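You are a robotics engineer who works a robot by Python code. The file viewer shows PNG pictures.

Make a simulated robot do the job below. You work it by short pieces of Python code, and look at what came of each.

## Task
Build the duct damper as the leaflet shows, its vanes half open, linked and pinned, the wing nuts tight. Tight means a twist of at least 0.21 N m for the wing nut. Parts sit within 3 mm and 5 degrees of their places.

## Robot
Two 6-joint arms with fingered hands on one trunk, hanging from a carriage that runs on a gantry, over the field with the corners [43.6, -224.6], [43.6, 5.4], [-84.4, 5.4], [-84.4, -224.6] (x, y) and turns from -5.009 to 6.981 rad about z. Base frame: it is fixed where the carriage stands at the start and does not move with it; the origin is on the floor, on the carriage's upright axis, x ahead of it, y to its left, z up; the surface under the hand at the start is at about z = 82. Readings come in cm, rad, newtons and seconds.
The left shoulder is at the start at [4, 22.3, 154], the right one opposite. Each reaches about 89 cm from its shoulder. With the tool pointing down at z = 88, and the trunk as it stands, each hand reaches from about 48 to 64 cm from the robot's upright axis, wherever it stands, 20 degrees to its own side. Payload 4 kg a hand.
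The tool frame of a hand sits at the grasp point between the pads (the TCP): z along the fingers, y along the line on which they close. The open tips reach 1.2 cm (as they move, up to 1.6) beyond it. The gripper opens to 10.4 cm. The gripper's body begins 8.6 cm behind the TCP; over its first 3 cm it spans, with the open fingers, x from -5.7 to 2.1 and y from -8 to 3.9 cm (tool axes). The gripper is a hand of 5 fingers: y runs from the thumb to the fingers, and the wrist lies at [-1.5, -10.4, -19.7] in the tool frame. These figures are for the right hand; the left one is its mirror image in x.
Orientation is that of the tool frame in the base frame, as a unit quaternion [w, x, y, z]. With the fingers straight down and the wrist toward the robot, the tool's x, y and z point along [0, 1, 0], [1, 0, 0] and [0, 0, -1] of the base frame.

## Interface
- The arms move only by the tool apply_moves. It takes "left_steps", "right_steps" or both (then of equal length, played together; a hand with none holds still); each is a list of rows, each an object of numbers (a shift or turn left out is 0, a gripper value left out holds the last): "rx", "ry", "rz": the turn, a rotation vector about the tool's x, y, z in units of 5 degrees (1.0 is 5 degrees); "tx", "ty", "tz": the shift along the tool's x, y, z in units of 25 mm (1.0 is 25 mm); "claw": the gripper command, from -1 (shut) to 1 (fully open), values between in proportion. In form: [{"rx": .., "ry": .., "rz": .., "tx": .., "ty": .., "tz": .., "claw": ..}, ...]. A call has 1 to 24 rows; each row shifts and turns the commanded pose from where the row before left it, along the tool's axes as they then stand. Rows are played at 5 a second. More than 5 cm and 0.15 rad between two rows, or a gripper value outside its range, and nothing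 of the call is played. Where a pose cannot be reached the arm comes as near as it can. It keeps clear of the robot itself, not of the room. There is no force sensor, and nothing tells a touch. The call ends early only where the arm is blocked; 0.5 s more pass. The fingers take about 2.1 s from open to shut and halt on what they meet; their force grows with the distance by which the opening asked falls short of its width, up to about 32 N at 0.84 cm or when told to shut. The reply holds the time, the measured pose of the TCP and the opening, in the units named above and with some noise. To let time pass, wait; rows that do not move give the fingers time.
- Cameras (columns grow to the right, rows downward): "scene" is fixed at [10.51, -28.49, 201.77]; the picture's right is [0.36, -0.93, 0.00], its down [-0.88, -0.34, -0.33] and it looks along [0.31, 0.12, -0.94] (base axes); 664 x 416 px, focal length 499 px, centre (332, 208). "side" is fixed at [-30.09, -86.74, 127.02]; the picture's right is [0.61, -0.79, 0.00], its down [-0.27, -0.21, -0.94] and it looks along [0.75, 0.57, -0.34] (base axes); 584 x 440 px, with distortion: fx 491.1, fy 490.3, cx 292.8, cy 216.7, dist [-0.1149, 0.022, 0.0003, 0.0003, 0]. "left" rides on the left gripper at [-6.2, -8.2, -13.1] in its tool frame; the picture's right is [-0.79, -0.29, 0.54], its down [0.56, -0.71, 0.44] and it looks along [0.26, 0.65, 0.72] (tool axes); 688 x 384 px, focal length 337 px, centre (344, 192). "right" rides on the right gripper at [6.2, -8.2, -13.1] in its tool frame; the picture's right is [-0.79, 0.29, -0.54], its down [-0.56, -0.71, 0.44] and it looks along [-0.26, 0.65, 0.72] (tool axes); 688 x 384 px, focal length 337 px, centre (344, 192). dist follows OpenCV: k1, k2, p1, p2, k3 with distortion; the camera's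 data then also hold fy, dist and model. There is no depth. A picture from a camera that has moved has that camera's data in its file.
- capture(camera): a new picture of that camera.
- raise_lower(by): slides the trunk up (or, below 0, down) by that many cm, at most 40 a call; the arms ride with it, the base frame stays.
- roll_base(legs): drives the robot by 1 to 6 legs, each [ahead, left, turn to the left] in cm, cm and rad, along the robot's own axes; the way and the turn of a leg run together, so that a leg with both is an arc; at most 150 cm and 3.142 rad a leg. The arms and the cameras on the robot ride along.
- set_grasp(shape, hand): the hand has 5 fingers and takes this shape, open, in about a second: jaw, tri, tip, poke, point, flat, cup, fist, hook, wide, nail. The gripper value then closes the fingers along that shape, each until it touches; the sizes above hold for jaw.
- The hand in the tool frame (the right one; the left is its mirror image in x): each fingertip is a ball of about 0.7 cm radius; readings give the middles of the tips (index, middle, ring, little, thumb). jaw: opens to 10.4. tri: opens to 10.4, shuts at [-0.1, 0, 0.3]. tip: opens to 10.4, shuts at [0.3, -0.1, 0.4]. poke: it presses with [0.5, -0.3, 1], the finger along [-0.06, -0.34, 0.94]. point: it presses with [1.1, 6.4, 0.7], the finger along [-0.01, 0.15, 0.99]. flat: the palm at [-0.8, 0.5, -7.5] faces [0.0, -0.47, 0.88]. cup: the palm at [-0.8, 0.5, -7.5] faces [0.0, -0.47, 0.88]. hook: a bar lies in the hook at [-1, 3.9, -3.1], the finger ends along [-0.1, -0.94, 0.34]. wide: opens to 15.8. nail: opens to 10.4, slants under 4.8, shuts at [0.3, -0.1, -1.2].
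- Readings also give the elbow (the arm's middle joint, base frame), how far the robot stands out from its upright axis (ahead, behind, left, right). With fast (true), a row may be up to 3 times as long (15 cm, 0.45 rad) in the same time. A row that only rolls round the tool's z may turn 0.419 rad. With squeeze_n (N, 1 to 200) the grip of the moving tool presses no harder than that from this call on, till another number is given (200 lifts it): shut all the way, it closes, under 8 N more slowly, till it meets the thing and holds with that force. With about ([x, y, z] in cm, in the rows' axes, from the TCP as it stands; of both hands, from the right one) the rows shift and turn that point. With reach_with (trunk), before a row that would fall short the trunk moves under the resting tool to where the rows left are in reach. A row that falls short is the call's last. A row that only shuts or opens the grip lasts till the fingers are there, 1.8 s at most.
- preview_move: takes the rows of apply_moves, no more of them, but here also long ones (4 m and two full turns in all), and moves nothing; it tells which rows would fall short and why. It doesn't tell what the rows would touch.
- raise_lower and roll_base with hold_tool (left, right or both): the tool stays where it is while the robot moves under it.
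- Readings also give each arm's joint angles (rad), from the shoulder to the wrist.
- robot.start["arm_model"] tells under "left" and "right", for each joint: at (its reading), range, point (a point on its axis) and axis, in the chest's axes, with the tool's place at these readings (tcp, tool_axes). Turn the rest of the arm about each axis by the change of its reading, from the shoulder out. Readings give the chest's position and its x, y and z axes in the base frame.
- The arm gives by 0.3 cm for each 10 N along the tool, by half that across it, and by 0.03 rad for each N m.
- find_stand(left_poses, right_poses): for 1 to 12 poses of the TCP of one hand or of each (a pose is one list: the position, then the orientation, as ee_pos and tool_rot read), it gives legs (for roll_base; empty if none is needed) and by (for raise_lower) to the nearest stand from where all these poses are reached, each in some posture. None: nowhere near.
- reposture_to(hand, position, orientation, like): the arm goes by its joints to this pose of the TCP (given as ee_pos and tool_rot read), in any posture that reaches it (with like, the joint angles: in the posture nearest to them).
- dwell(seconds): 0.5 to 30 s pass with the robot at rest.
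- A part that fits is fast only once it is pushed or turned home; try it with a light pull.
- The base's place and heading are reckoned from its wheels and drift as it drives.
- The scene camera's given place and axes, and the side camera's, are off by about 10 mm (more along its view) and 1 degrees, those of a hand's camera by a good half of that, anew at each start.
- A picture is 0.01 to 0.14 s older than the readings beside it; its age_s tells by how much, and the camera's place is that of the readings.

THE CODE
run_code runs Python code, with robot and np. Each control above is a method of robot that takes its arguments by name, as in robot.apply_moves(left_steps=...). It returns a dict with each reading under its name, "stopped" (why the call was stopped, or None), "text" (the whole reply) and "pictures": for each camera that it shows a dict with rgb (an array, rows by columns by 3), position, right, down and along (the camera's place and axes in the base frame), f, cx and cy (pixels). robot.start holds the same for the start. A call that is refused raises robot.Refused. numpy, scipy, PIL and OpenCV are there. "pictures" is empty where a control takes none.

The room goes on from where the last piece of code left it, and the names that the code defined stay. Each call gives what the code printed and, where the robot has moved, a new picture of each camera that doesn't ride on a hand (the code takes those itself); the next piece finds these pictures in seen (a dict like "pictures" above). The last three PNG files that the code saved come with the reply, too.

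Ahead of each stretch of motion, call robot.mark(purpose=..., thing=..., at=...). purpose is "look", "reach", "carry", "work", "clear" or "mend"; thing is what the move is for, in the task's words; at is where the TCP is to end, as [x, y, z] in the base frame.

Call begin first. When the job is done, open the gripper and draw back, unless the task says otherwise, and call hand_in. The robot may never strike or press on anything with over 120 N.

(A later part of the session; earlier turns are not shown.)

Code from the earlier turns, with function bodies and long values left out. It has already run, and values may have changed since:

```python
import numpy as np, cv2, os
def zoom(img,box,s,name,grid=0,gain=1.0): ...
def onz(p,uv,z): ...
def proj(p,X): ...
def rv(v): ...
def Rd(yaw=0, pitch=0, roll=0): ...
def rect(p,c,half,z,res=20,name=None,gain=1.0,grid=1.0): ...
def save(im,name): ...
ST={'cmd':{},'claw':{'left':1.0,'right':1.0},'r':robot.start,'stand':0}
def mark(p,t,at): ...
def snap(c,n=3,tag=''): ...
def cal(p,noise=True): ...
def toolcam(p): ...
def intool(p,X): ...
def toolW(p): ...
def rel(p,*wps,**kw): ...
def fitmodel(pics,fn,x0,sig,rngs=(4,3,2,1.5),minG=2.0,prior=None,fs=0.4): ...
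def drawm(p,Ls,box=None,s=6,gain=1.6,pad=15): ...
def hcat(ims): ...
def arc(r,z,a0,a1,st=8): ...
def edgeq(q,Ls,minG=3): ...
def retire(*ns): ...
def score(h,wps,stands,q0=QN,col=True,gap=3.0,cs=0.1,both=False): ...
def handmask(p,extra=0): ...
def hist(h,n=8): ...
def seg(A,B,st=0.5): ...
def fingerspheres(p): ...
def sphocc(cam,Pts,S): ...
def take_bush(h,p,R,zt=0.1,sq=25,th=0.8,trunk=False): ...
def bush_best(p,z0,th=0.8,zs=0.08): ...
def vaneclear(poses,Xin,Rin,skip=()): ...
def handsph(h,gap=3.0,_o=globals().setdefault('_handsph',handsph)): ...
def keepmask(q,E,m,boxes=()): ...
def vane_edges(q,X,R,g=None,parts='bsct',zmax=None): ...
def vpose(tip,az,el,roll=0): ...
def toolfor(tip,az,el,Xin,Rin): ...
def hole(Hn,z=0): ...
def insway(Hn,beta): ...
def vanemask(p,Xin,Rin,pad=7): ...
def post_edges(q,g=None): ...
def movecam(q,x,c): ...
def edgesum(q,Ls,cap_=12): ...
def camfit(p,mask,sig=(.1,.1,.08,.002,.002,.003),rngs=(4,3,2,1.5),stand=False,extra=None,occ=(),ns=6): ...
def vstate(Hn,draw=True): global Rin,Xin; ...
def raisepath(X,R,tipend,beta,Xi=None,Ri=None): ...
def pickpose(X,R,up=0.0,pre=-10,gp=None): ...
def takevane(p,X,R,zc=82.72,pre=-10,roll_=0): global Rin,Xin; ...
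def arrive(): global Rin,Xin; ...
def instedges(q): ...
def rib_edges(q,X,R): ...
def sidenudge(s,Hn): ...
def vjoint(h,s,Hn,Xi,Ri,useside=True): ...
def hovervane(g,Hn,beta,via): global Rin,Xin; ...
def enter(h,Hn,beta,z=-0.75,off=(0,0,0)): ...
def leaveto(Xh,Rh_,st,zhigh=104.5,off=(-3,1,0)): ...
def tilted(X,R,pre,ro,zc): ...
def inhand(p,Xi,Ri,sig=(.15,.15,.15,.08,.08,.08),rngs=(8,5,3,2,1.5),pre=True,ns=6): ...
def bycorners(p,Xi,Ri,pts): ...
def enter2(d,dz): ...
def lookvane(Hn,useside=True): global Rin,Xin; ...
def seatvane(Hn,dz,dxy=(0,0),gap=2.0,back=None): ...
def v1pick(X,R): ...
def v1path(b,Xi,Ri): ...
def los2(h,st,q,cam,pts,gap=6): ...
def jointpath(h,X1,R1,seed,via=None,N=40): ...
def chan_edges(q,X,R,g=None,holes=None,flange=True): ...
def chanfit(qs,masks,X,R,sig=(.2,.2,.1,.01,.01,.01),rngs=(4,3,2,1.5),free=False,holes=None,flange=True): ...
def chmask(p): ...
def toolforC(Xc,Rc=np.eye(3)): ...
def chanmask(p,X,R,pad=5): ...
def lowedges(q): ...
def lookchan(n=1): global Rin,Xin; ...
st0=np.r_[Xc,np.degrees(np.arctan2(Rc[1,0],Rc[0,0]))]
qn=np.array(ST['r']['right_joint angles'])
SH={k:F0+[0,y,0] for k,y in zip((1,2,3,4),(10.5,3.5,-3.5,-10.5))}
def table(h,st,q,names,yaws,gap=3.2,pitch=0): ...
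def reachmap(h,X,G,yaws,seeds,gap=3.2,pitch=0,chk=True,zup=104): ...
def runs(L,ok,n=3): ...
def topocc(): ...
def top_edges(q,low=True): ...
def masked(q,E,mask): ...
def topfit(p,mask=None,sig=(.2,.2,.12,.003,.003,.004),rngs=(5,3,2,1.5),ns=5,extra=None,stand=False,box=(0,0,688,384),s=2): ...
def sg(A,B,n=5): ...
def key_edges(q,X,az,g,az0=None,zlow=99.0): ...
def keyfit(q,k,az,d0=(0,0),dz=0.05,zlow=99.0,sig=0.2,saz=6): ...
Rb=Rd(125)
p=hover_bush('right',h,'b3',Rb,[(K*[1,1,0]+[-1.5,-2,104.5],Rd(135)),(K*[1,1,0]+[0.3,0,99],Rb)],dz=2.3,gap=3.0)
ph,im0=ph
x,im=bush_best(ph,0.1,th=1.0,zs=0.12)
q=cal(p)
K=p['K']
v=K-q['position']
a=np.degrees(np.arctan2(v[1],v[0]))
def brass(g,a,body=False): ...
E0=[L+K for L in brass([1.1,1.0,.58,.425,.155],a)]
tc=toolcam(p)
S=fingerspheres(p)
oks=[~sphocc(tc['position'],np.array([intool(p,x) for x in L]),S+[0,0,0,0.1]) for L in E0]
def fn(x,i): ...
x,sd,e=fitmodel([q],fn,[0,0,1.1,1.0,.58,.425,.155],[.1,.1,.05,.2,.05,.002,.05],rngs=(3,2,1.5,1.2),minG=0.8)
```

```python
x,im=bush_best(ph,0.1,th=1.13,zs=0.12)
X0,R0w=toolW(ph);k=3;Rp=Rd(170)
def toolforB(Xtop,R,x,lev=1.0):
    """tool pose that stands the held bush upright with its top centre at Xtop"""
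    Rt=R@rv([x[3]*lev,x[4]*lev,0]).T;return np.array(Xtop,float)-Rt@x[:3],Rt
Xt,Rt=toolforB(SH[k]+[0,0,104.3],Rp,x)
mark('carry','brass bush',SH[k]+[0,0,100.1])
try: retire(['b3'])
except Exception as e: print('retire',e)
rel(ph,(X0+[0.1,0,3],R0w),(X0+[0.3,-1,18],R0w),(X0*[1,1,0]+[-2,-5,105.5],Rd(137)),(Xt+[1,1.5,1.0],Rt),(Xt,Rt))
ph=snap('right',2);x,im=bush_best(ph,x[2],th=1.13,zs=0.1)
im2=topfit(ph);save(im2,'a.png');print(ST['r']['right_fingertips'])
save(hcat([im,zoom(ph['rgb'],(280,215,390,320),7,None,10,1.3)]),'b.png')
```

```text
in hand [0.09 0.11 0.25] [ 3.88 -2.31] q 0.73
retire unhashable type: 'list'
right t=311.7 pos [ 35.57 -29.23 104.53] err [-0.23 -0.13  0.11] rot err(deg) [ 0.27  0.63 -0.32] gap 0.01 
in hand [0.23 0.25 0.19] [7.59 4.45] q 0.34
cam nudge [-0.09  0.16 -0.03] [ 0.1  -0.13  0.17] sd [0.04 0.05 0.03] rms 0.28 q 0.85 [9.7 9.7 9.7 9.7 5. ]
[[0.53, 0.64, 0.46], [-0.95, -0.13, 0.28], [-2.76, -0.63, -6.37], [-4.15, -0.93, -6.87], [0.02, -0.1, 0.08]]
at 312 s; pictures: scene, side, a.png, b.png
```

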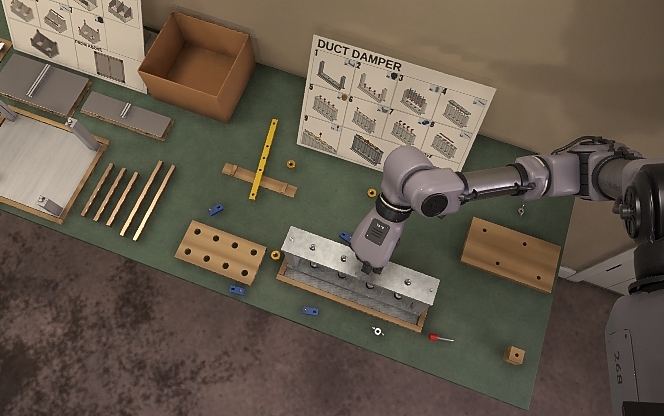

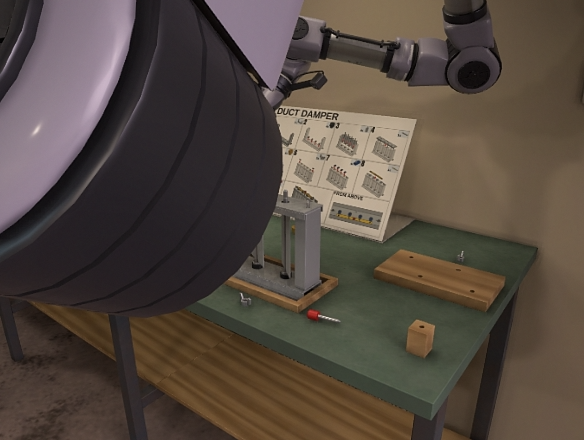

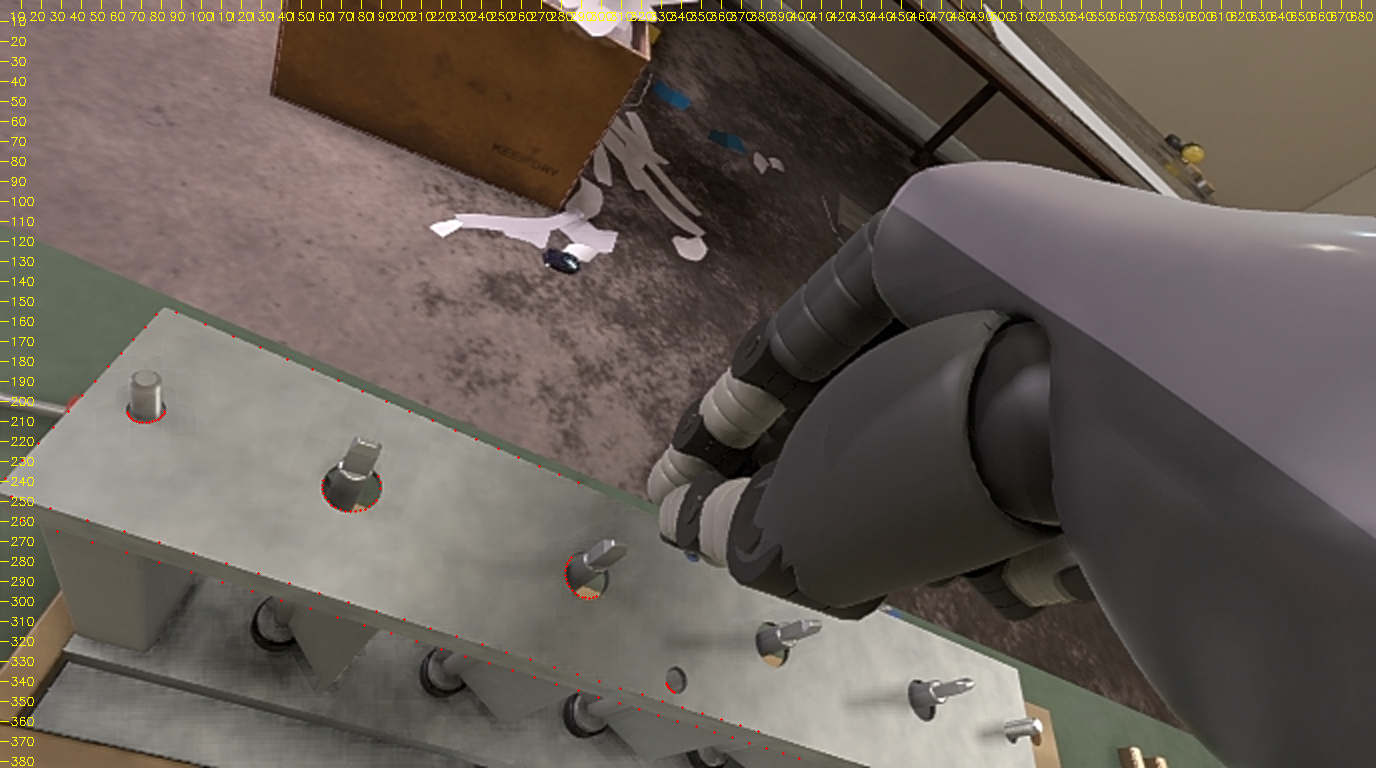

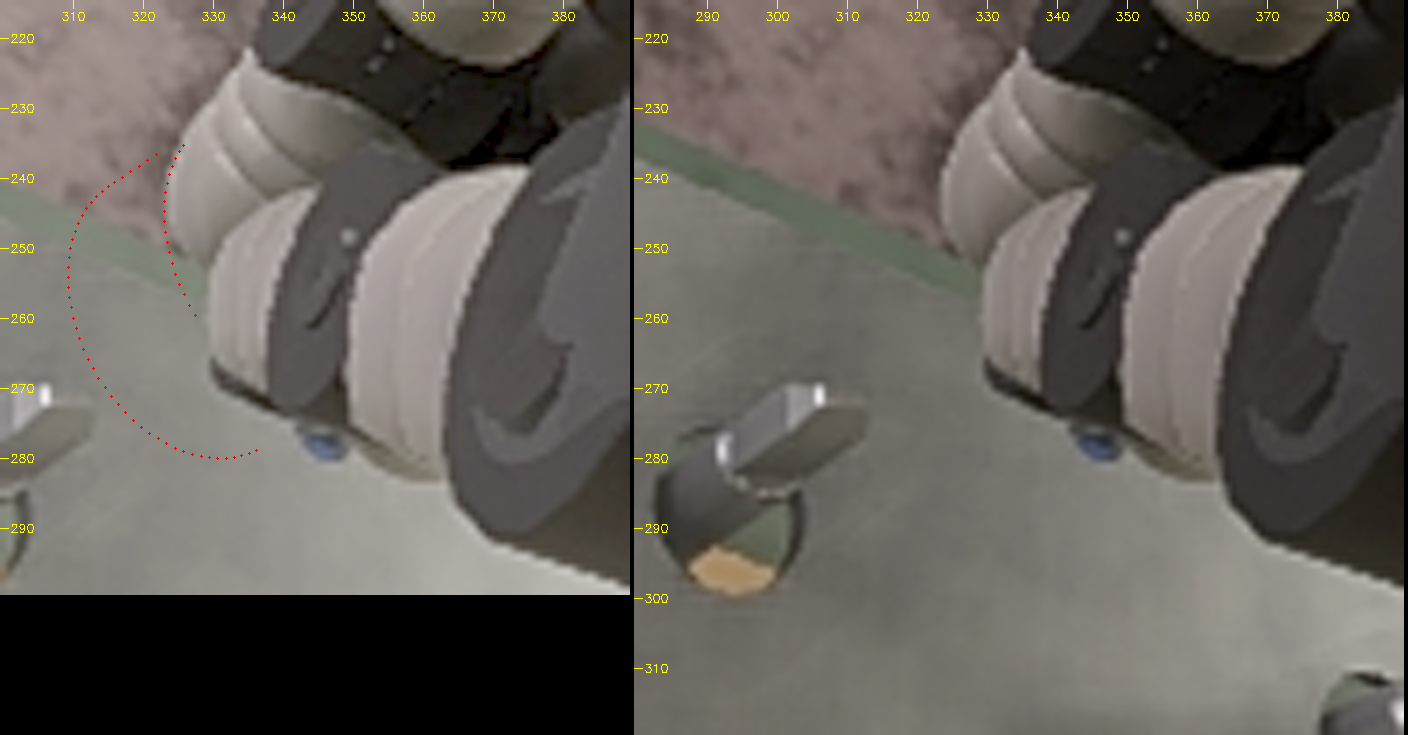

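```python
sc=snap('scene',4);sd_=snap('side',4);lf=snap('left',2)
def brassblobs(p):
    hsv=cv2.cvtColor(p['rgb'],cv2.COLOR_RGB2HSV);m=(hsv[...,0]>=15)&(hsv[...,0]<=28)&(hsv[...,1]>150)&(hsv[...,2]>50)
    n,lab,stt,cen=cv2.connectedComponentsWithStats(m.astype(np.uint8));return [(cen[i].round(0).tolist(),int(stt[i,4])) for i in range(1,n) if stt[i,4]>=4]
print(brassblobs(sc));print(brassblobs(sd_))
save(zoom(sc['rgb'],(140,90,600,416),3,None,20,1.4),'a.png');save(zoom(sd_['rgb'],(0,150,584,440),2,None,20,1.4),'b.png');save(lf['rgb'],'c.png')
print(hist('right',14))
```

```text
[([11.0, 46.0], 4), ([344.0, 97.0], 14), ([263.0, 160.0], 601), ([361.0, 137.0], 5), ([372.0, 145.0], 4), ([291.0, 165.0], 43), ([94.0, 166.0], 4), ([235.0, 171.0], 11), ([124.0, 172.0], 6), ([169.0, 177.0], 9), ([87.0, 180.0], 10), ([286.0, 188.0], 4), ([156.0, 192.0], 6), ([371.0, 193.0], 37), ([79.0, 192.0], 5), ([376.0, 192.0], 4), ([160.0, 194.0], 4), ([76.0, 198.0], 6), ([157.0, 201.0], 10), ([113.0, 210.0], 4), ([152.0, 211.0], 4), ([195.0, 230.0], 6), ([141.0, 232.0], 4), ([233.0, 243.0], 7), ([186.0, 252.0], 8), ([275.0, 255.0], 58), ([204.0, 258.0], 4), ([465.0, 263.0], 5), ([474.0, 266.0], 8), ([507.0, 277.0], 5), ([296.0, 286.0], 4), ([328.0, 298.0], 4), ([508.0, 353.0], 19)]
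[([290.0, 151.0], 9), ([343.0, 216.0], 11), ([363.0, 221.0], 14), ([293.0, 229.0], 7), ([411.0, 257.0], 6), ([418.0, 266.0], 4), ([458.0, 270.0], 7), ([379.0, 274.0], 39), ([404.0, 273.0], 18), ([398.0, 277.0], 25), ([420.0, 276.0], 8), ([452.0, 276.0], 7), ([426.0, 280.0], 12), ([389.0, 280.0], 5), ([420.0, 284.0], 6), ([472.0, 291.0], 6), ([468.0, 298.0], 6), ([483.0, 302.0], 5), ([64.0, 319.0], 191), ([90.0, 323.0], 367), ([203.0, 322.0], 141), ([273.0, 372.0], 1363), ([102.0, 316.0], 36), ([179.0, 330.0], 233), ([184.0, 344.0], 514), ([178.0, 355.0], 464), ([422.0, 326.0], 4), ([414.0, 330.0], 4), ([98.0, 343.0], 140), ([422.0, 334.0], 6), ([269.0, 355.0], 591), ([154.0, 353.0], 168), ([139.0, 357.0], 19), ([172.0, 384.0], 261), ([244.0, 380.0], 198), ([177.0, 372.0], 7), ([143.0, 375.0], 9), ([193.0, 383.0], 108), ([152.0, 382.0], 9), ([226.0, 389.0], 50), ([334.0, 390.0], 134), ([261.0, 385.0], 8), ([297.0, 394.0], 118), ([174.0, 396.0], 6), ([229.0, 408.0], 85), ([293.0, 412.0], 165), ([263.0, 413.0], 255), ([223.0, 415.0], 182), ([383.0, 417.0], 216), ([327.0, 412.0], 10), ([337.0, 418.0], 31), ([266.0, 431.0], 68), ([350.0, 425.0], 21), ([246.0, 434.0], 54), ([251.0, 430.0], 7), ([406.0, 431.0], 9), ([363.0, 432.0], 11), ([302.0, 437.0], 12), ([373.0, 437.0], 39)]
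157 283.5 cmd [ 50.17 -23.96  92.  ] fit-cmd [-0.29 -0.3   0.02] [-0.03  0.78 -0.68] read-cmd [-0.34 -0.4   0.05] cam-cmd [-0.28 -0.21  0.02] 2 [ 4.88  4.29 -4.37]
158 284.8 cmd [ 50.77 -23.59  85.4 ] fit-cmd [-0.33 -0.48  0.13] [-0.08  0.56 -0.62] read-cmd [-0.39 -0.46  0.  ] cam-cmd [-0.33 -0.48  0.13] 0 [ 3.97  4.05 -4.06]
159 289.8 cmd [ 50.8  -23.59  85.73] fit-cmd [-0.22 -0.38  0.06] [-0.05  0.46 -0.59] read-cmd [-0.1  -0.34 -0.09] cam-cmd [-0.22 -0.38  0.06] 0 [ 3.23  3.22 -3.29]
160 293.5 cmd [ 35.6  -25.43 101.79] fit-cmd [-0.08 -0.15  0.05] [-0.04  0.66 -0.17] read-cmd [-0.26 -0.12  0.19] cam-cmd [-0.22 -0.34  0.05] 0 [ 3.23  3.22 -3.29]
162 294.8 cmd [ 35.42 -25.68 100.69] fit-cmd [-0.17 -0.1   0.07] [ 0.33  0.5  -0.22] read-cmd [-0.24 -0.18  0.16] cam-cmd [-0.27 -0.12  0.16] 0 [ 3.23  3.22 -3.33]
164 294.8 cmd [ 35.42 -25.68 100.69] fit-cmd [-0.17 -0.1   0.06] [ 0.33  0.5  -0.22] read-cmd [-0.24 -0.18  0.16] cam-cmd [-0.27 -0.12  0.16] 0 [ 3.23  3.22 -3.33]
166 295.9 cmd [ 35.52 -25.73 100.  ] fit-cmd [-0.22 -0.03  0.13] [0.1  0.33 0.08] read-cmd [-0.21 -0.1   0.1 ] cam-cmd [-0.31 -0.16  0.14] 0 [ 3.23  3.22 -3.33]
168 297.1 cmd [ 35.54 -25.82  99.4 ] fit-cmd [-0.16 -0.07  0.18] [0.11 0.37 0.07] read-cmd [-0.24 -0.06  0.12] cam-cmd [-0.15 -0.2   0.32] 0 [ 3.23  3.22 -3.33]
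170 298.2 cmd [ 35.54 -25.81  98.48] fit-cmd [-0.21 -0.05  0.39] [ 0.29  0.63 -0.12] read-cmd [-0.24 -0.11  0.41] cam-cmd [-0.2  -0.03  0.53] 0 [ 3.17  3.22 -3.33]
173 298.2 cmd [ 35.54 -25.81  98.48] fit-cmd [-0.2   0.03  0.31] [ 0.07  0.47 -0.24] read-cmd [-0.24 -0.11  0.41] cam-cmd [-0.2  -0.03  0.53] 0 [ 3.17  3.22 -3.33]
174 301.8 cmd [ 35.69 -25.73 103.98] fit-cmd [-0.31  0.04  0.09] [ 0.3   0.46 -0.28] read-cmd [-0.39 -0.17  0.17] cam-cmd [-0.35 -0.16  0.25] 0 [ 4.17  4.21 -4.41]
177 305.1 cmd [ 44.33 -11.85  86.35] fit-cmd [-0.26 -0.27 -0.01] [ 0.2   0.72 -0.25] read-cmd [-0.19 -0.33 -0.1 ] cam-cmd [-0.26 -0.27  0.  ] 14 [ 2.23  2.31 -2.  ]
178 308.4 cmd [ 44.27 -11.63  84.2 ] fit-cmd [-0.3  -0.28  0.12] [ 0.02  0.9  -0.56] read-cmd [-0.31 -0.22  0.05] cam-cmd [-0.3  -0.34  0.14] 11 [ 1.41  0.92 -1.62]
179 311.7 cmd [ 35.8  -29.1  104.42] fit-cmd [-0.21 -0.07  0.05] [ 0.35  0.37 -0.21] read-cmd [-0.23 -0.13  0.11] cam-cmd [-0.12 -0.23  0.09] 0 [ 0.64 -0.13 -0.1 ]
None
at 315 s; pictures: a.png, b.png, c.png
```

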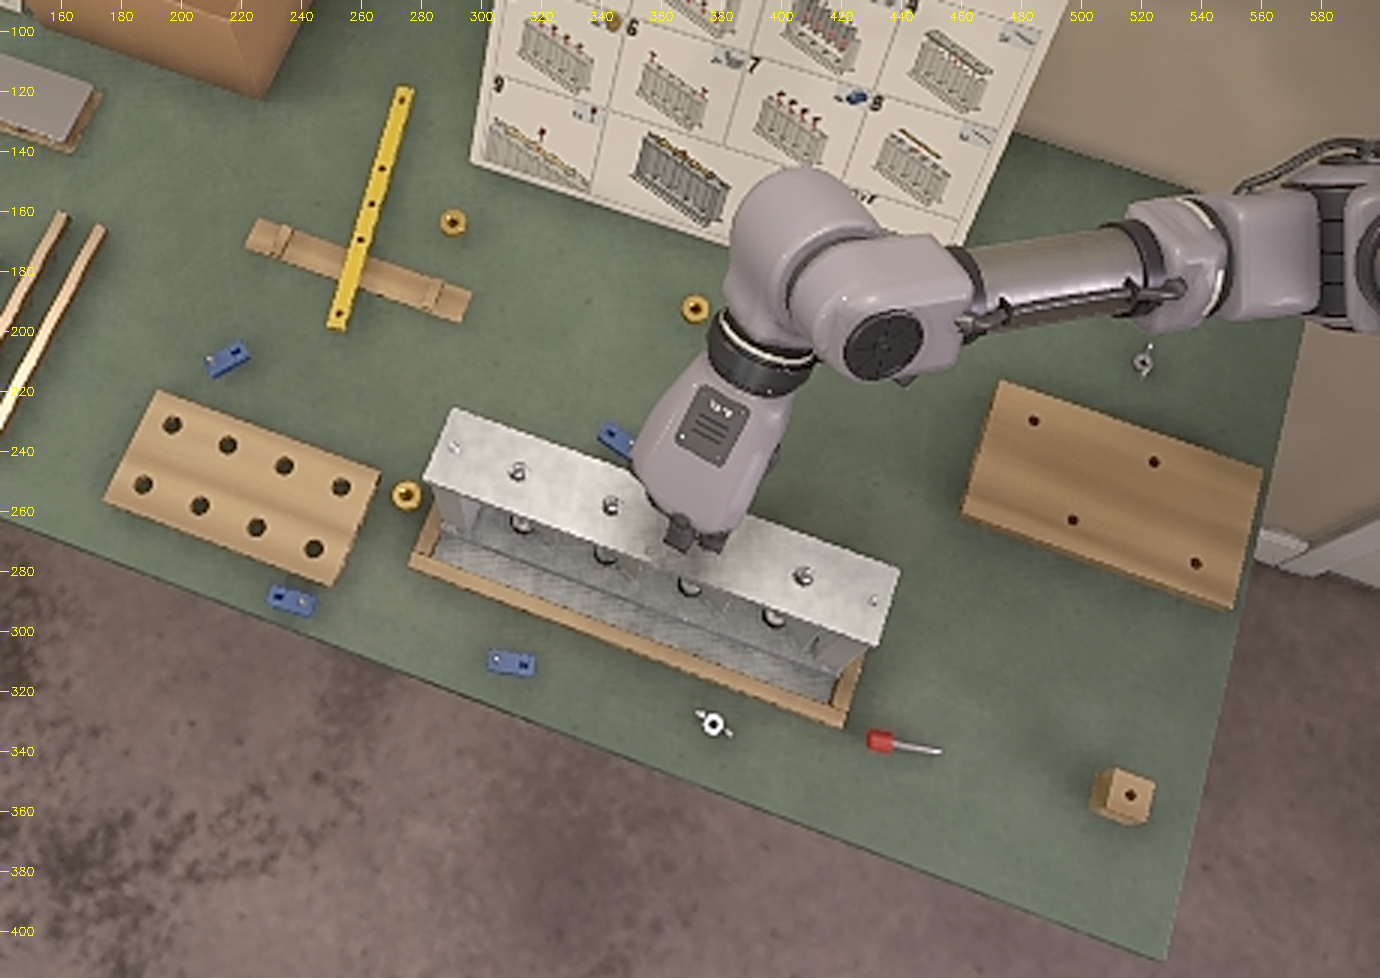

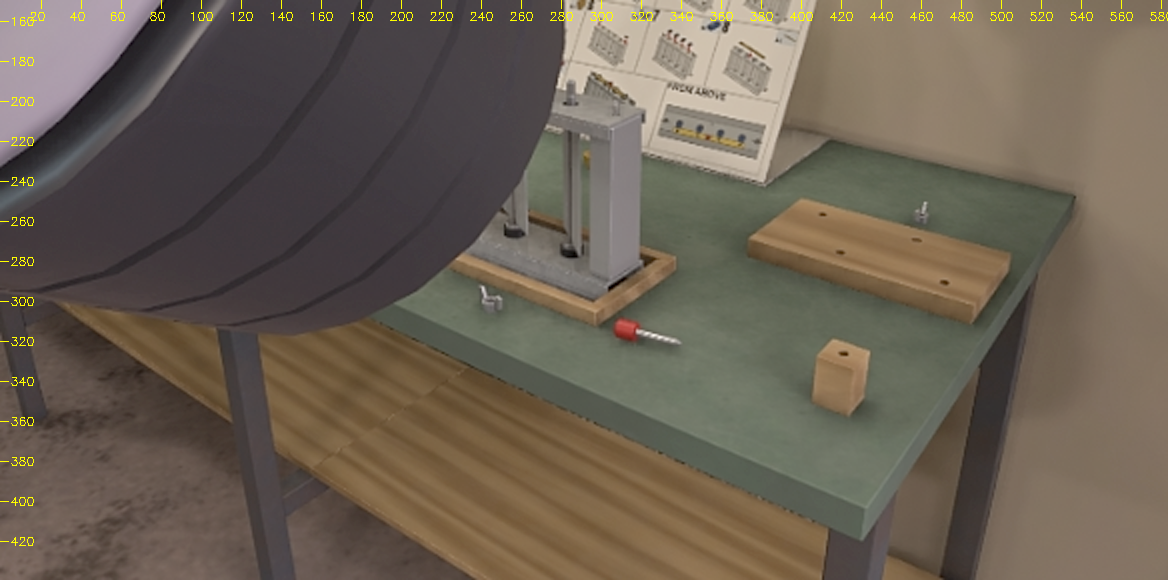

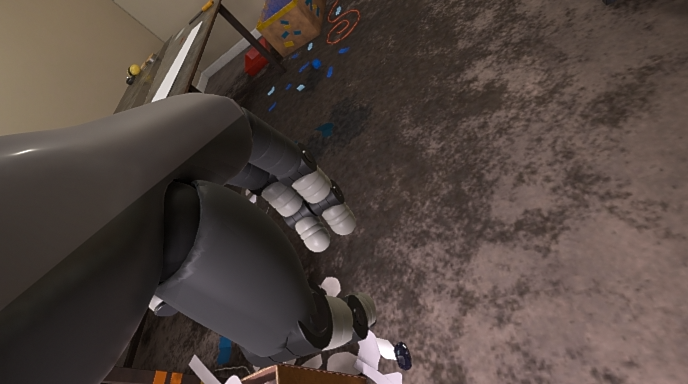

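```python
hh=snap('right',3);topfit(hh)
save(zoom(hh['rgb'],(0,150,688,384),2,None,20,1.5),'a.png')
qsc=cal(sc)
save(hcat([rect(qsc,(50,-25),(32,40),83,res=10,gain=1.3,grid=5),rect(cal(sd_),(50,-25),(32,40),83,res=10,gain=1.3,grid=5)]),'b.png')
save(zoom(sc['rgb'],(0,0,664,416),2,None,50,1.5),'c.png')
```

```text
cam nudge [-0.11  0.14 -0.03] [ 0.11 -0.15  0.11] sd [0.04 0.05 0.03] rms 0.28 q 0.82 [9.7 9.7 9.7 9.7 5.1]
at 317 s; pictures: a.png, b.png, c.png
```

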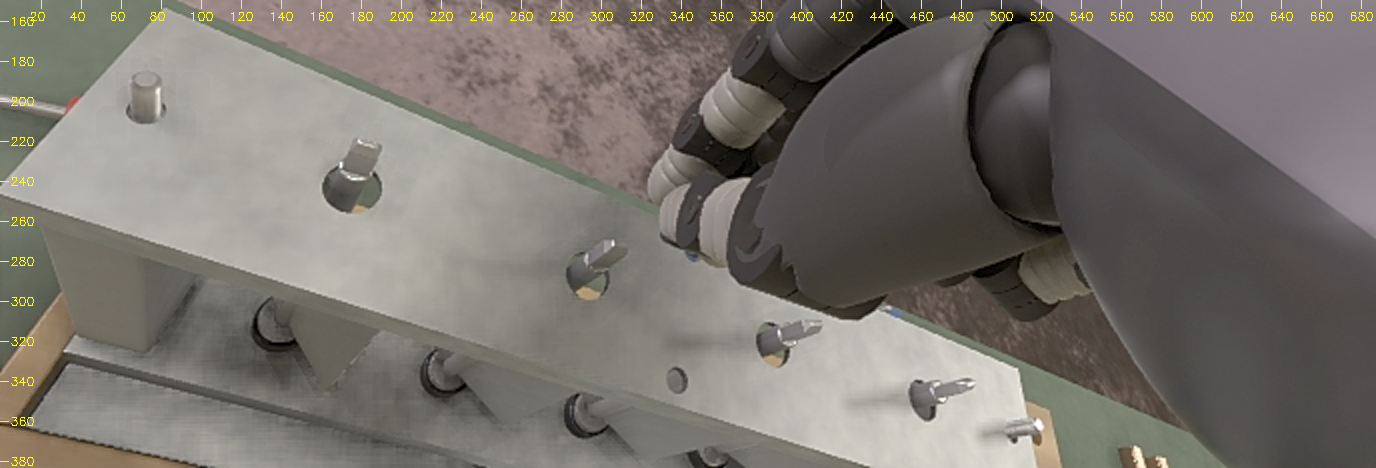

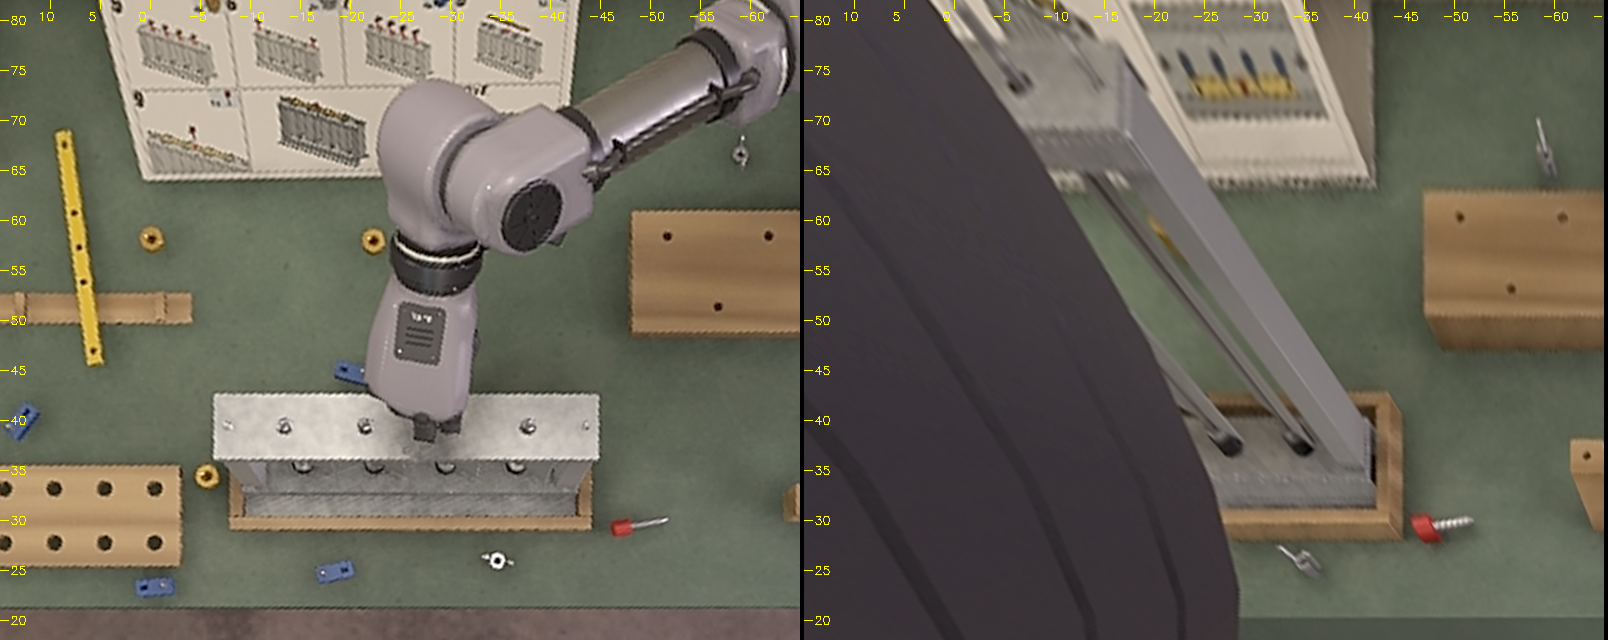

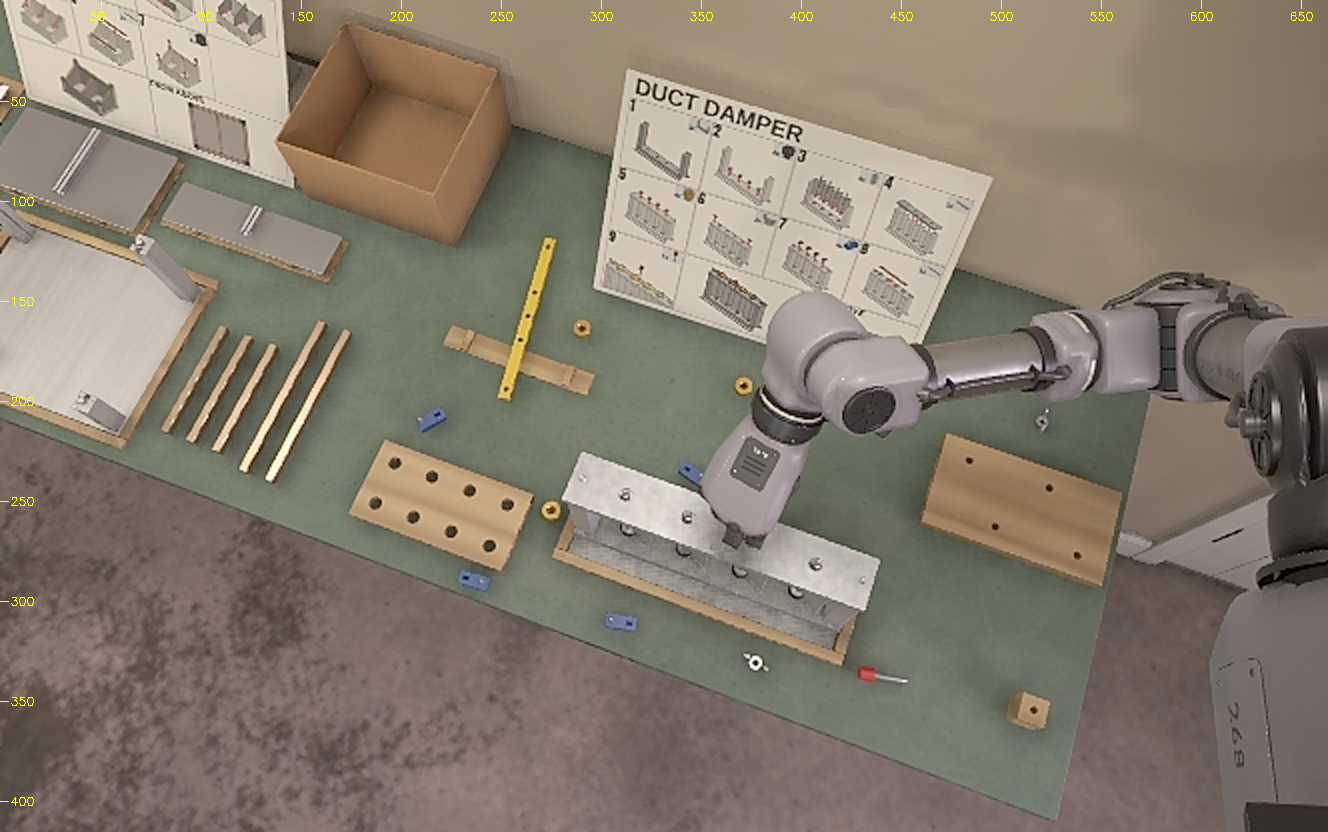

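```python
def camat(h,X,R):
    tc=toolcam(dict(cam=h,f=337,cx=344,cy=192,**{k:hh[k] for k in('rgb',)}));q=dict(hh);q['position']=X+R@tc['position'];q['right'],q['down'],q['along']=R@tc['right'],R@tc['down'],R@tc['along'];return q
hm=handmask(hh)
pts=np.array([[x,y,83.2] for x in(37,39.5,42.5) for y in np.arange(-34,-5,3.)])
for X,y in (((48,-16,99),165),((48,-13,99),170),((49,-12,97),170),((50,-14,97),160),((50,-14,97),175)):
    q=camat('right',np.array(X,float),Rd(y));uv=proj(q,pts);ok=(uv[:,0]>5)&(uv[:,0]<683)&(uv[:,1]>5)&(uv[:,1]<379);ok[ok]=~hm[uv[ok,1].astype(int),uv[ok,0].astype(int)]
    print(X,y,ok.reshape(3,-1).astype(int).tolist(),score('right',[(np.array(X,float),Rd(y))],[st0],qn).round(2))
```

```text
(48, -16, 99) 165 [[1, 1, 1, 1, 1, 1, 1, 1, 0, 0], [1, 1, 1, 1, 1, 1, 1, 1, 0, 0], [1, 1, 1, 1, 1, 1, 1, 1, 0, 0]] [0.76]
(48, -13, 99) 170 [[1, 1, 1, 1, 1, 1, 1, 1, 1, 0], [1, 1, 1, 1, 1, 1, 1, 1, 1, 0], [0, 1, 1, 1, 1, 1, 1, 1, 1, 0]] [0.64]
(49, -12, 97) 170 [[1, 1, 1, 1, 1, 1, 1, 1, 1, 0], [0, 1, 1, 1, 1, 1, 1, 1, 1, 0], [0, 1, 1, 1, 1, 1, 1, 1, 1, 0]] [0.64]
(50, -14, 97) 160 [[0, 1, 1, 1, 1, 1, 1, 1, 1, 1], [0, 1, 1, 1, 1, 1, 1, 1, 1, 0], [0, 1, 1, 1, 1, 1, 1, 1, 1, 0]] [0.8]
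(50, -14, 97) 175 [[1, 1, 1, 1, 1, 1, 1, 1, 0, 0], [1, 1, 1, 1, 1, 1, 1, 1, 0, 0], [1, 1, 1, 1, 1, 1, 1, 1, 0, 0]] [0.6]
at 317 s; pictures: none, as the robot has not moved
```

```python
mark('mend','brass bush',(49,-14,98))
rel(hh,(np.array([43,-21,104.5]),Rd(166)),(np.array([49,-14,98]),Rd(162)),gap=3.2)
p=snap('right',3);save(zoom(p['rgb'],(0,0,688,384),2,None,20,1.3),'a.png')
```

```text
right t=319.8 pos [ 48.97 -14.22  98.01] err [-0.28 -0.4   0.06] rot err(deg) [-0.16  0.83 -0.39] gap 3.05
at 320 s; pictures: scene, side, a.png
```

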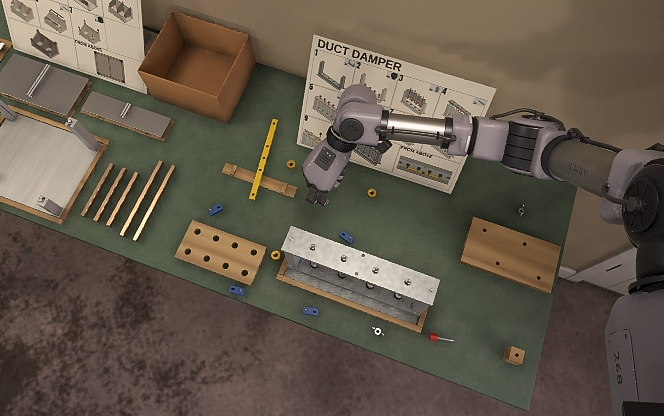

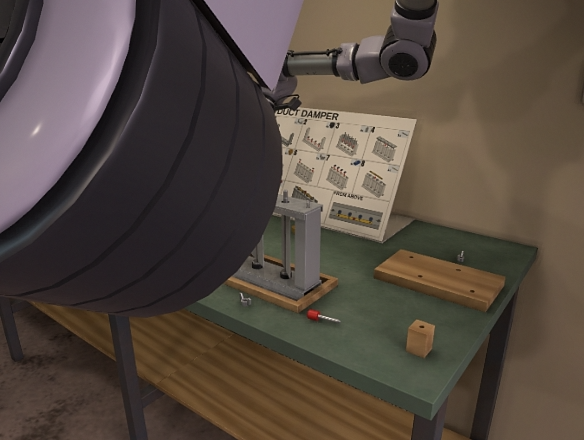

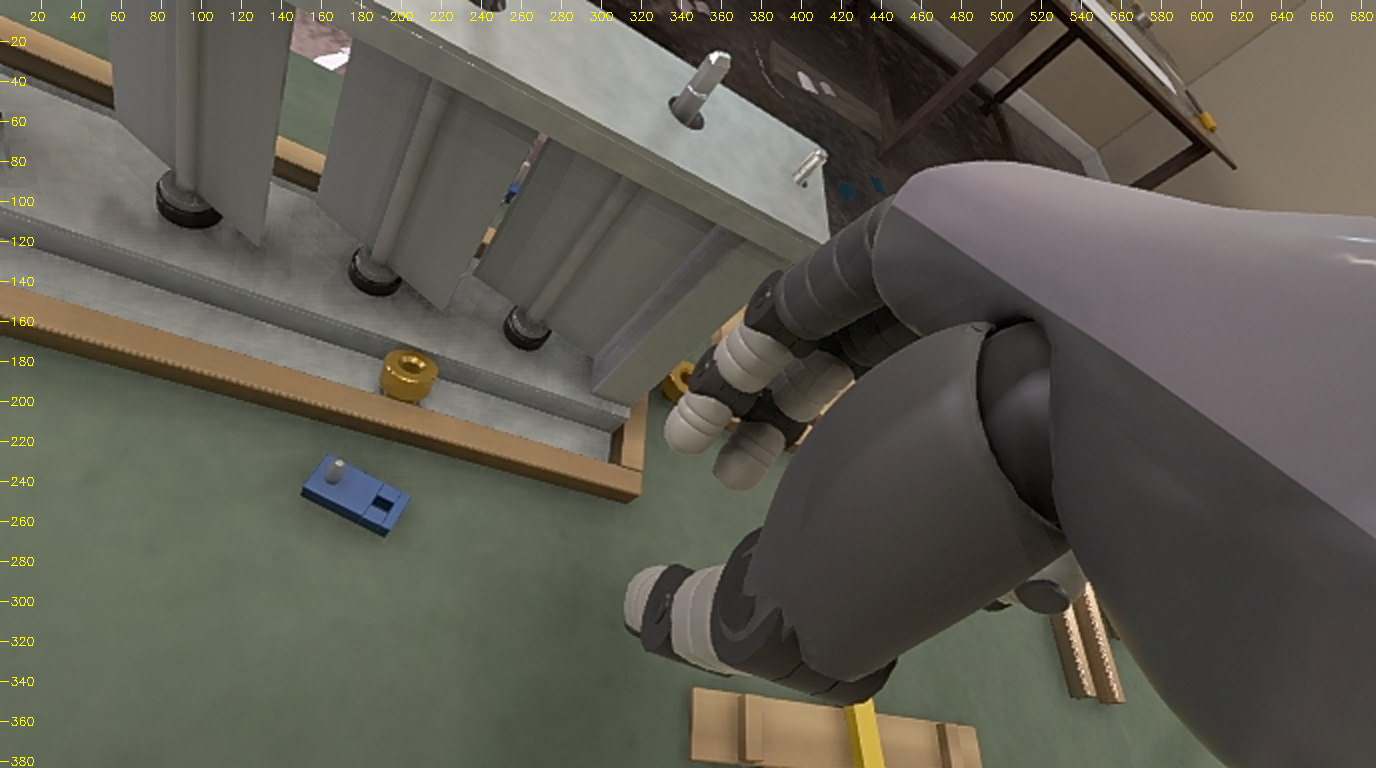

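```python
print([ (np.round(L[0],2),np.round(L[-1],2)) for L in lowedges(cal(p))])
def bush_arcs(q): 
    out=[]
    for k in SH:
        v=SH[k]-q['position'];a=np.degrees(np.arctan2(v[1],v[0]));out.append(arc(1.1,84.41,a+100,a+260,8)+SH[k])
    return out
im=topfit(p,extra=lambda q:bush_arcs(q)[:3]+[seg([38.13,-33,84.39],[38.13,-22,84.39]),seg([38.13,-17.5,84.39],[38.13,-9.6,84.39])],sig=(.3,.3,.15,.004,.004,.005));save(im,'a.png')
save(zoom(p['rgb'],(130,140,330,280),7,None,10,1.3),'b.png')
```

```text
[(array([ 35.34, -16.66,  84.4 ]), array([ 36.03, -14.71,  84.4 ])), (array([ 35.7 , -23.59,  84.4 ]), array([ 35.71, -21.52,  84.4 ])), (array([ 36.02, -30.41,  84.4 ]), array([ 35.35, -28.46,  84.4 ])), (array([ 36.23, -37.19,  84.4 ]), array([ 35.05, -35.49,  84.4 ])), (array([ 37.44, -33.88,  86.  ]), array([ 37.44, -33.88,  97.4 ])), (array([ 33.22, -39.24,  86.  ]), array([ 33.22, -39.24,  97.4 ])), (array([ 36.28, -35.53,  85.7 ]), array([ 37.44, -34.13,  85.7 ])), (array([ 34.5 , -37.69,  85.7 ]), array([ 33.34, -39.08,  85.7 ])), (array([ 36.95, -26.55,  86.  ]), array([ 36.95, -26.55,  97.4 ])), (array([ 33.71, -32.56,  86.  ]), array([ 33.71, -32.56,  97.4 ])), (array([ 36.09, -28.38,  85.7 ]), array([ 36.99, -26.81,  85.7 ])), (array([ 34.71, -30.81,  85.7 ]), array([ 33.81, -32.39,  85.7 ])), (array([ 36.77, -19.47,  86.  ]), array([ 36.77, -19.47,  97.4 ])), (array([ 33.88, -25.65,  86.  ]), array([ 33.88, -25.65,  97.4 ])), (array([ 36.02, -21.34,  85.7 ]), array([ 36.83, -19.72,  85.7 ])), (array([ 34.78, -23.85,  85.7 ]), array([ 33.97, -25.47,  85.7 ])), (array([ 36.57, -12.38,  86.  ]), array([ 36.57, -12.38,  97.4 ])), (array([ 34.24, -18.79,  86.  ]), array([ 34.24, -18.79,  97.4 ])), (array([ 35.88, -14.27,  85.7 ]), array([ 36.5 , -12.57,  85.7 ])),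 (array([ 34.92, -16.9 ,  85.7 ]), array([ 34.3, -18.6,  85.7]))]
cam nudge [-0.18  0.28 -0.32] [-0.13  0.01  0.12] sd [0.04 0.06 0.02] rms 0.31 q 0.83 [10.4 10.4 10.4 10.4 10.4]
at 320 s; pictures: a.png, b.png
```

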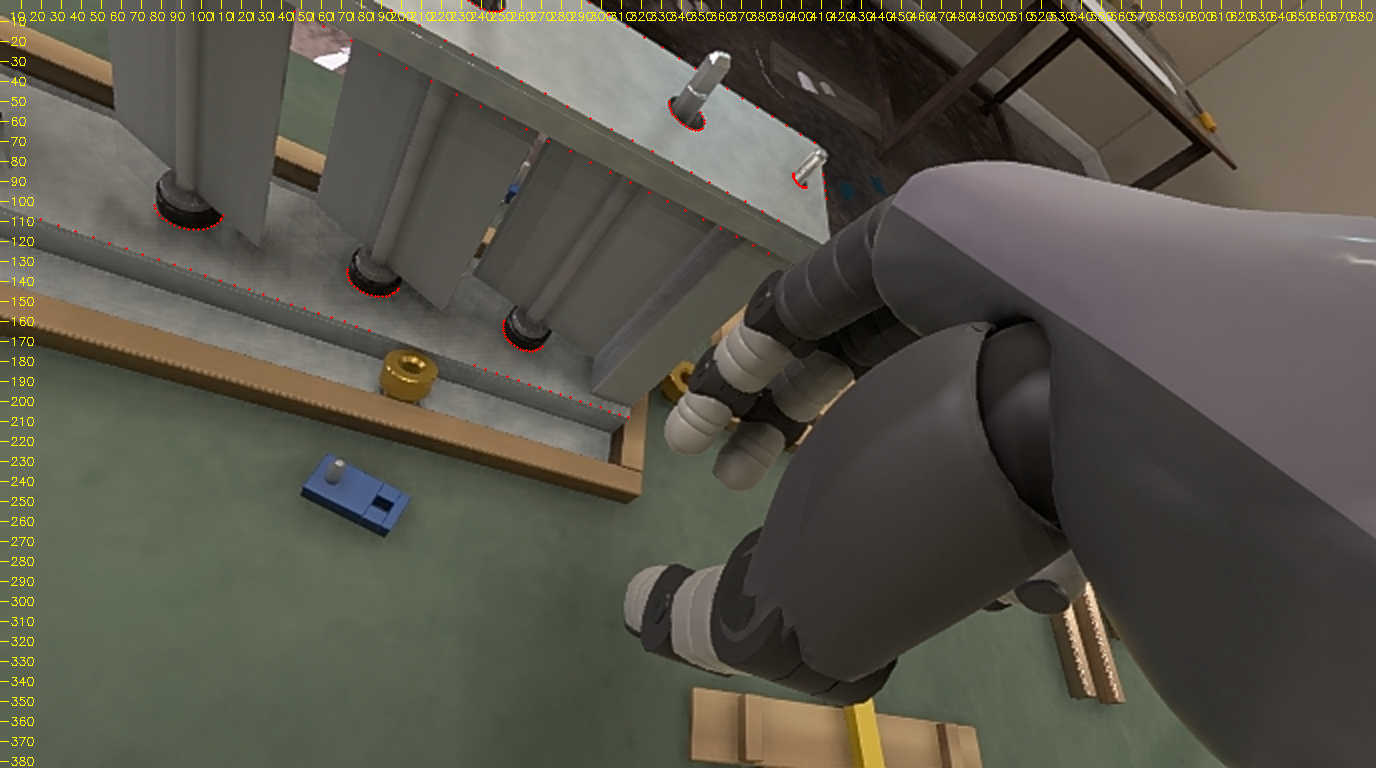

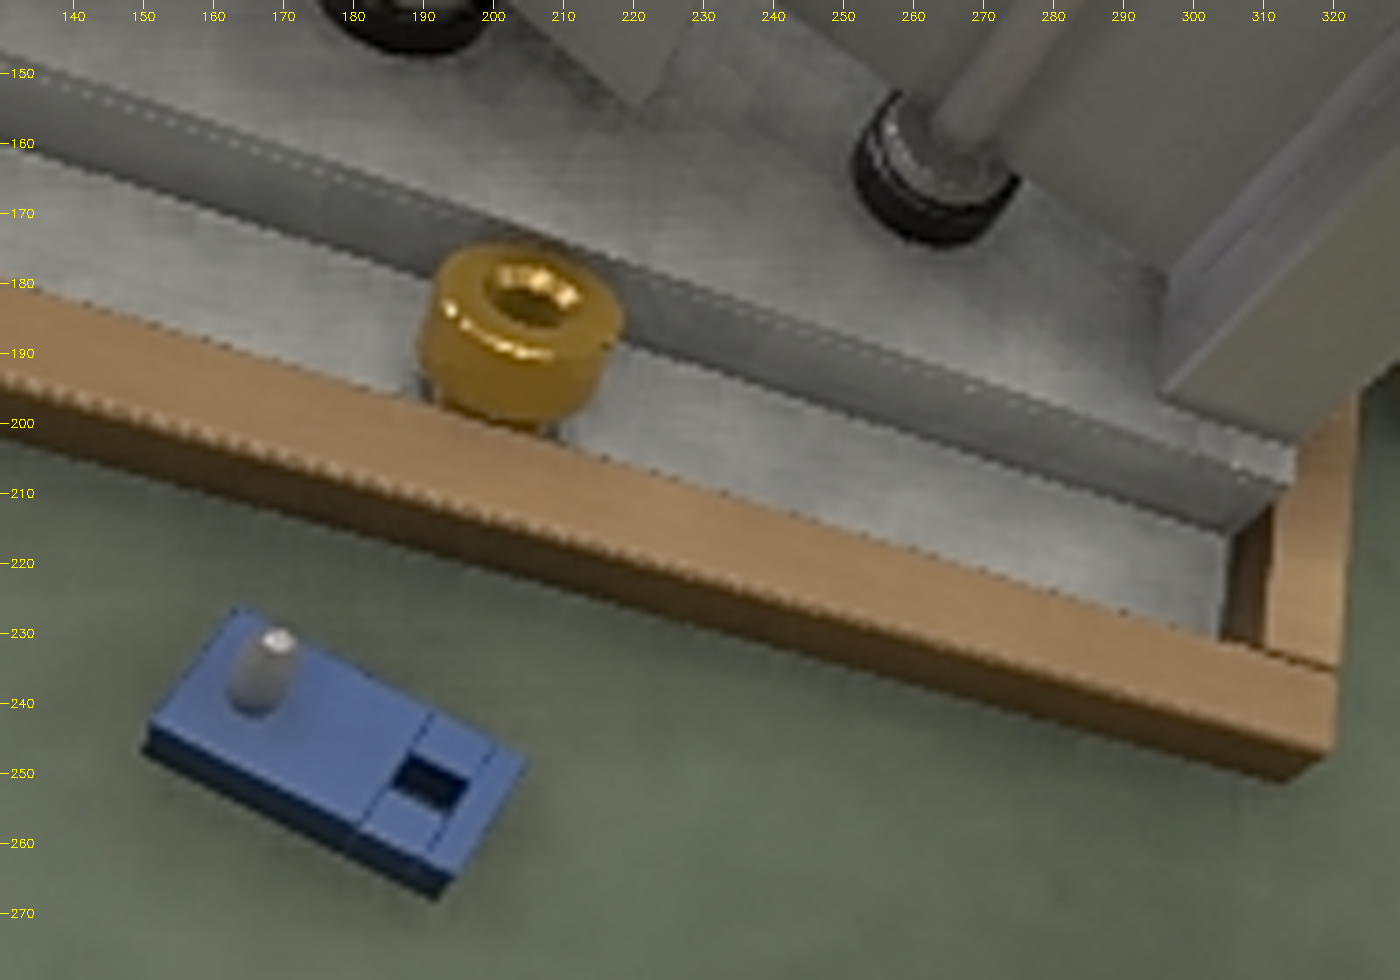

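```python
q=cal(p)
def brassfit(qs,K,sig=(.3,.3,.1,.1,.1),masks=None,rngs=(4,3,2,1.5,1.2)):
    As=[np.degrees(np.arctan2(*(K-q['position'])[1::-1])) for q in qs]
    T=lambda L,x:L@rv([x[3],x[4],0]).T+K+x[:3];parts=[]
    for i,(q,a) in enumerate(zip(qs,As)):
        E=brass([1.09,1.12,.58,.425,.15],a)
        if masks is not None and masks[i] is not None: E=[L-K for L in masked(q,[L+K for L in E],masks[i])]
        parts.append(E)
    fn=lambda x,i:[T(L,x) for L in parts[i]]
    x,sd,e=fitmodel(qs,fn,np.zeros(5),sig,rngs=rngs,minG=0.8);print('brass',K+x[:3],np.degrees(x[3:]),'sd',sd[:3],np.degrees(sd[3:]),'rms %.2f q %.2f'%(e,edgeq(qs[0],fn(x,0),2)))
    return K+x[:3],x[3:],drawm(qs[0],fn(x,0),None,12,1.5,10)
ims=[]
for z in (84.2,84.45,84.7):
    K0=onz(q,(205,181.5),z);Kf,tl,im=brassfit([q],K0,sig=(.3,.3,.02,.15,.15));ims.append(im)
save(hcat(ims),'a.png')
print('sill foot',[onz(q,uv,z).round(2) for uv in((130,161.5),(305,215.5)) for z in(82.35,82.55)])
print('rim in',[onz(q,uv,z).round(2) for uv in((130,181),(304,231)) for z in(83.15,83.35,83.65)])
print('rim out',[onz(q,uv,z).round(2) for uv in((130,194),(320,246.5)) for z in(83.15,83.35,83.65)])
print('rim foot',[onz(q,uv,82.15).round(2) for uv in((130,202),(313.5,251.5))])
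print('crank',onz(q,(191,251),82.75),onz(q,(166,238.5),82.75))
```

```text
brass [ 39.02 -19.98  84.2 ] [  3.69 -20.28] sd [0.01 0.01 0.02] [0.77 0.68] rms 0.32 q 0.71
brass [ 39.18 -20.01  84.45] [  3.69 -21.01] sd [0.01 0.01 0.02] [0.76 0.66] rms 0.32 q 0.69
brass [ 39.33 -20.03  84.7 ] [  4.   -21.57] sd [0.01 0.01 0.02] [0.77 0.64] rms 0.33 q 0.67
sill foot [array([ 38.23, -25.9 ,  82.35]), array([ 38.35, -25.88,  82.55]), array([38.02, -9.55, 82.35]), array([38.14, -9.63, 82.55])]
rim in [array([ 40.41, -25.22,  83.15]), array([ 40.52, -25.2 ,  83.35]), array([ 40.68, -25.17,  83.65]), array([40.24, -9.83, 83.15]), array([40.35, -9.92, 83.35]), array([ 40.51, -10.05,  83.65])]
rim out [array([ 41.5 , -24.85,  83.15]), array([ 41.6 , -24.83,  83.35]), array([ 41.74, -24.81,  83.65]), array([41.4 , -7.92, 83.15]), array([41.5 , -8.02, 83.35]), array([41.65, -8.18, 83.65])]
rim foot [array([ 41.68, -24.72,  82.15]), array([41.63, -8.09, 82.15])]
crank [ 44.7  -19.34  82.75] [ 44.17 -21.38  82.75]
at 320 s; pictures: a.png
```

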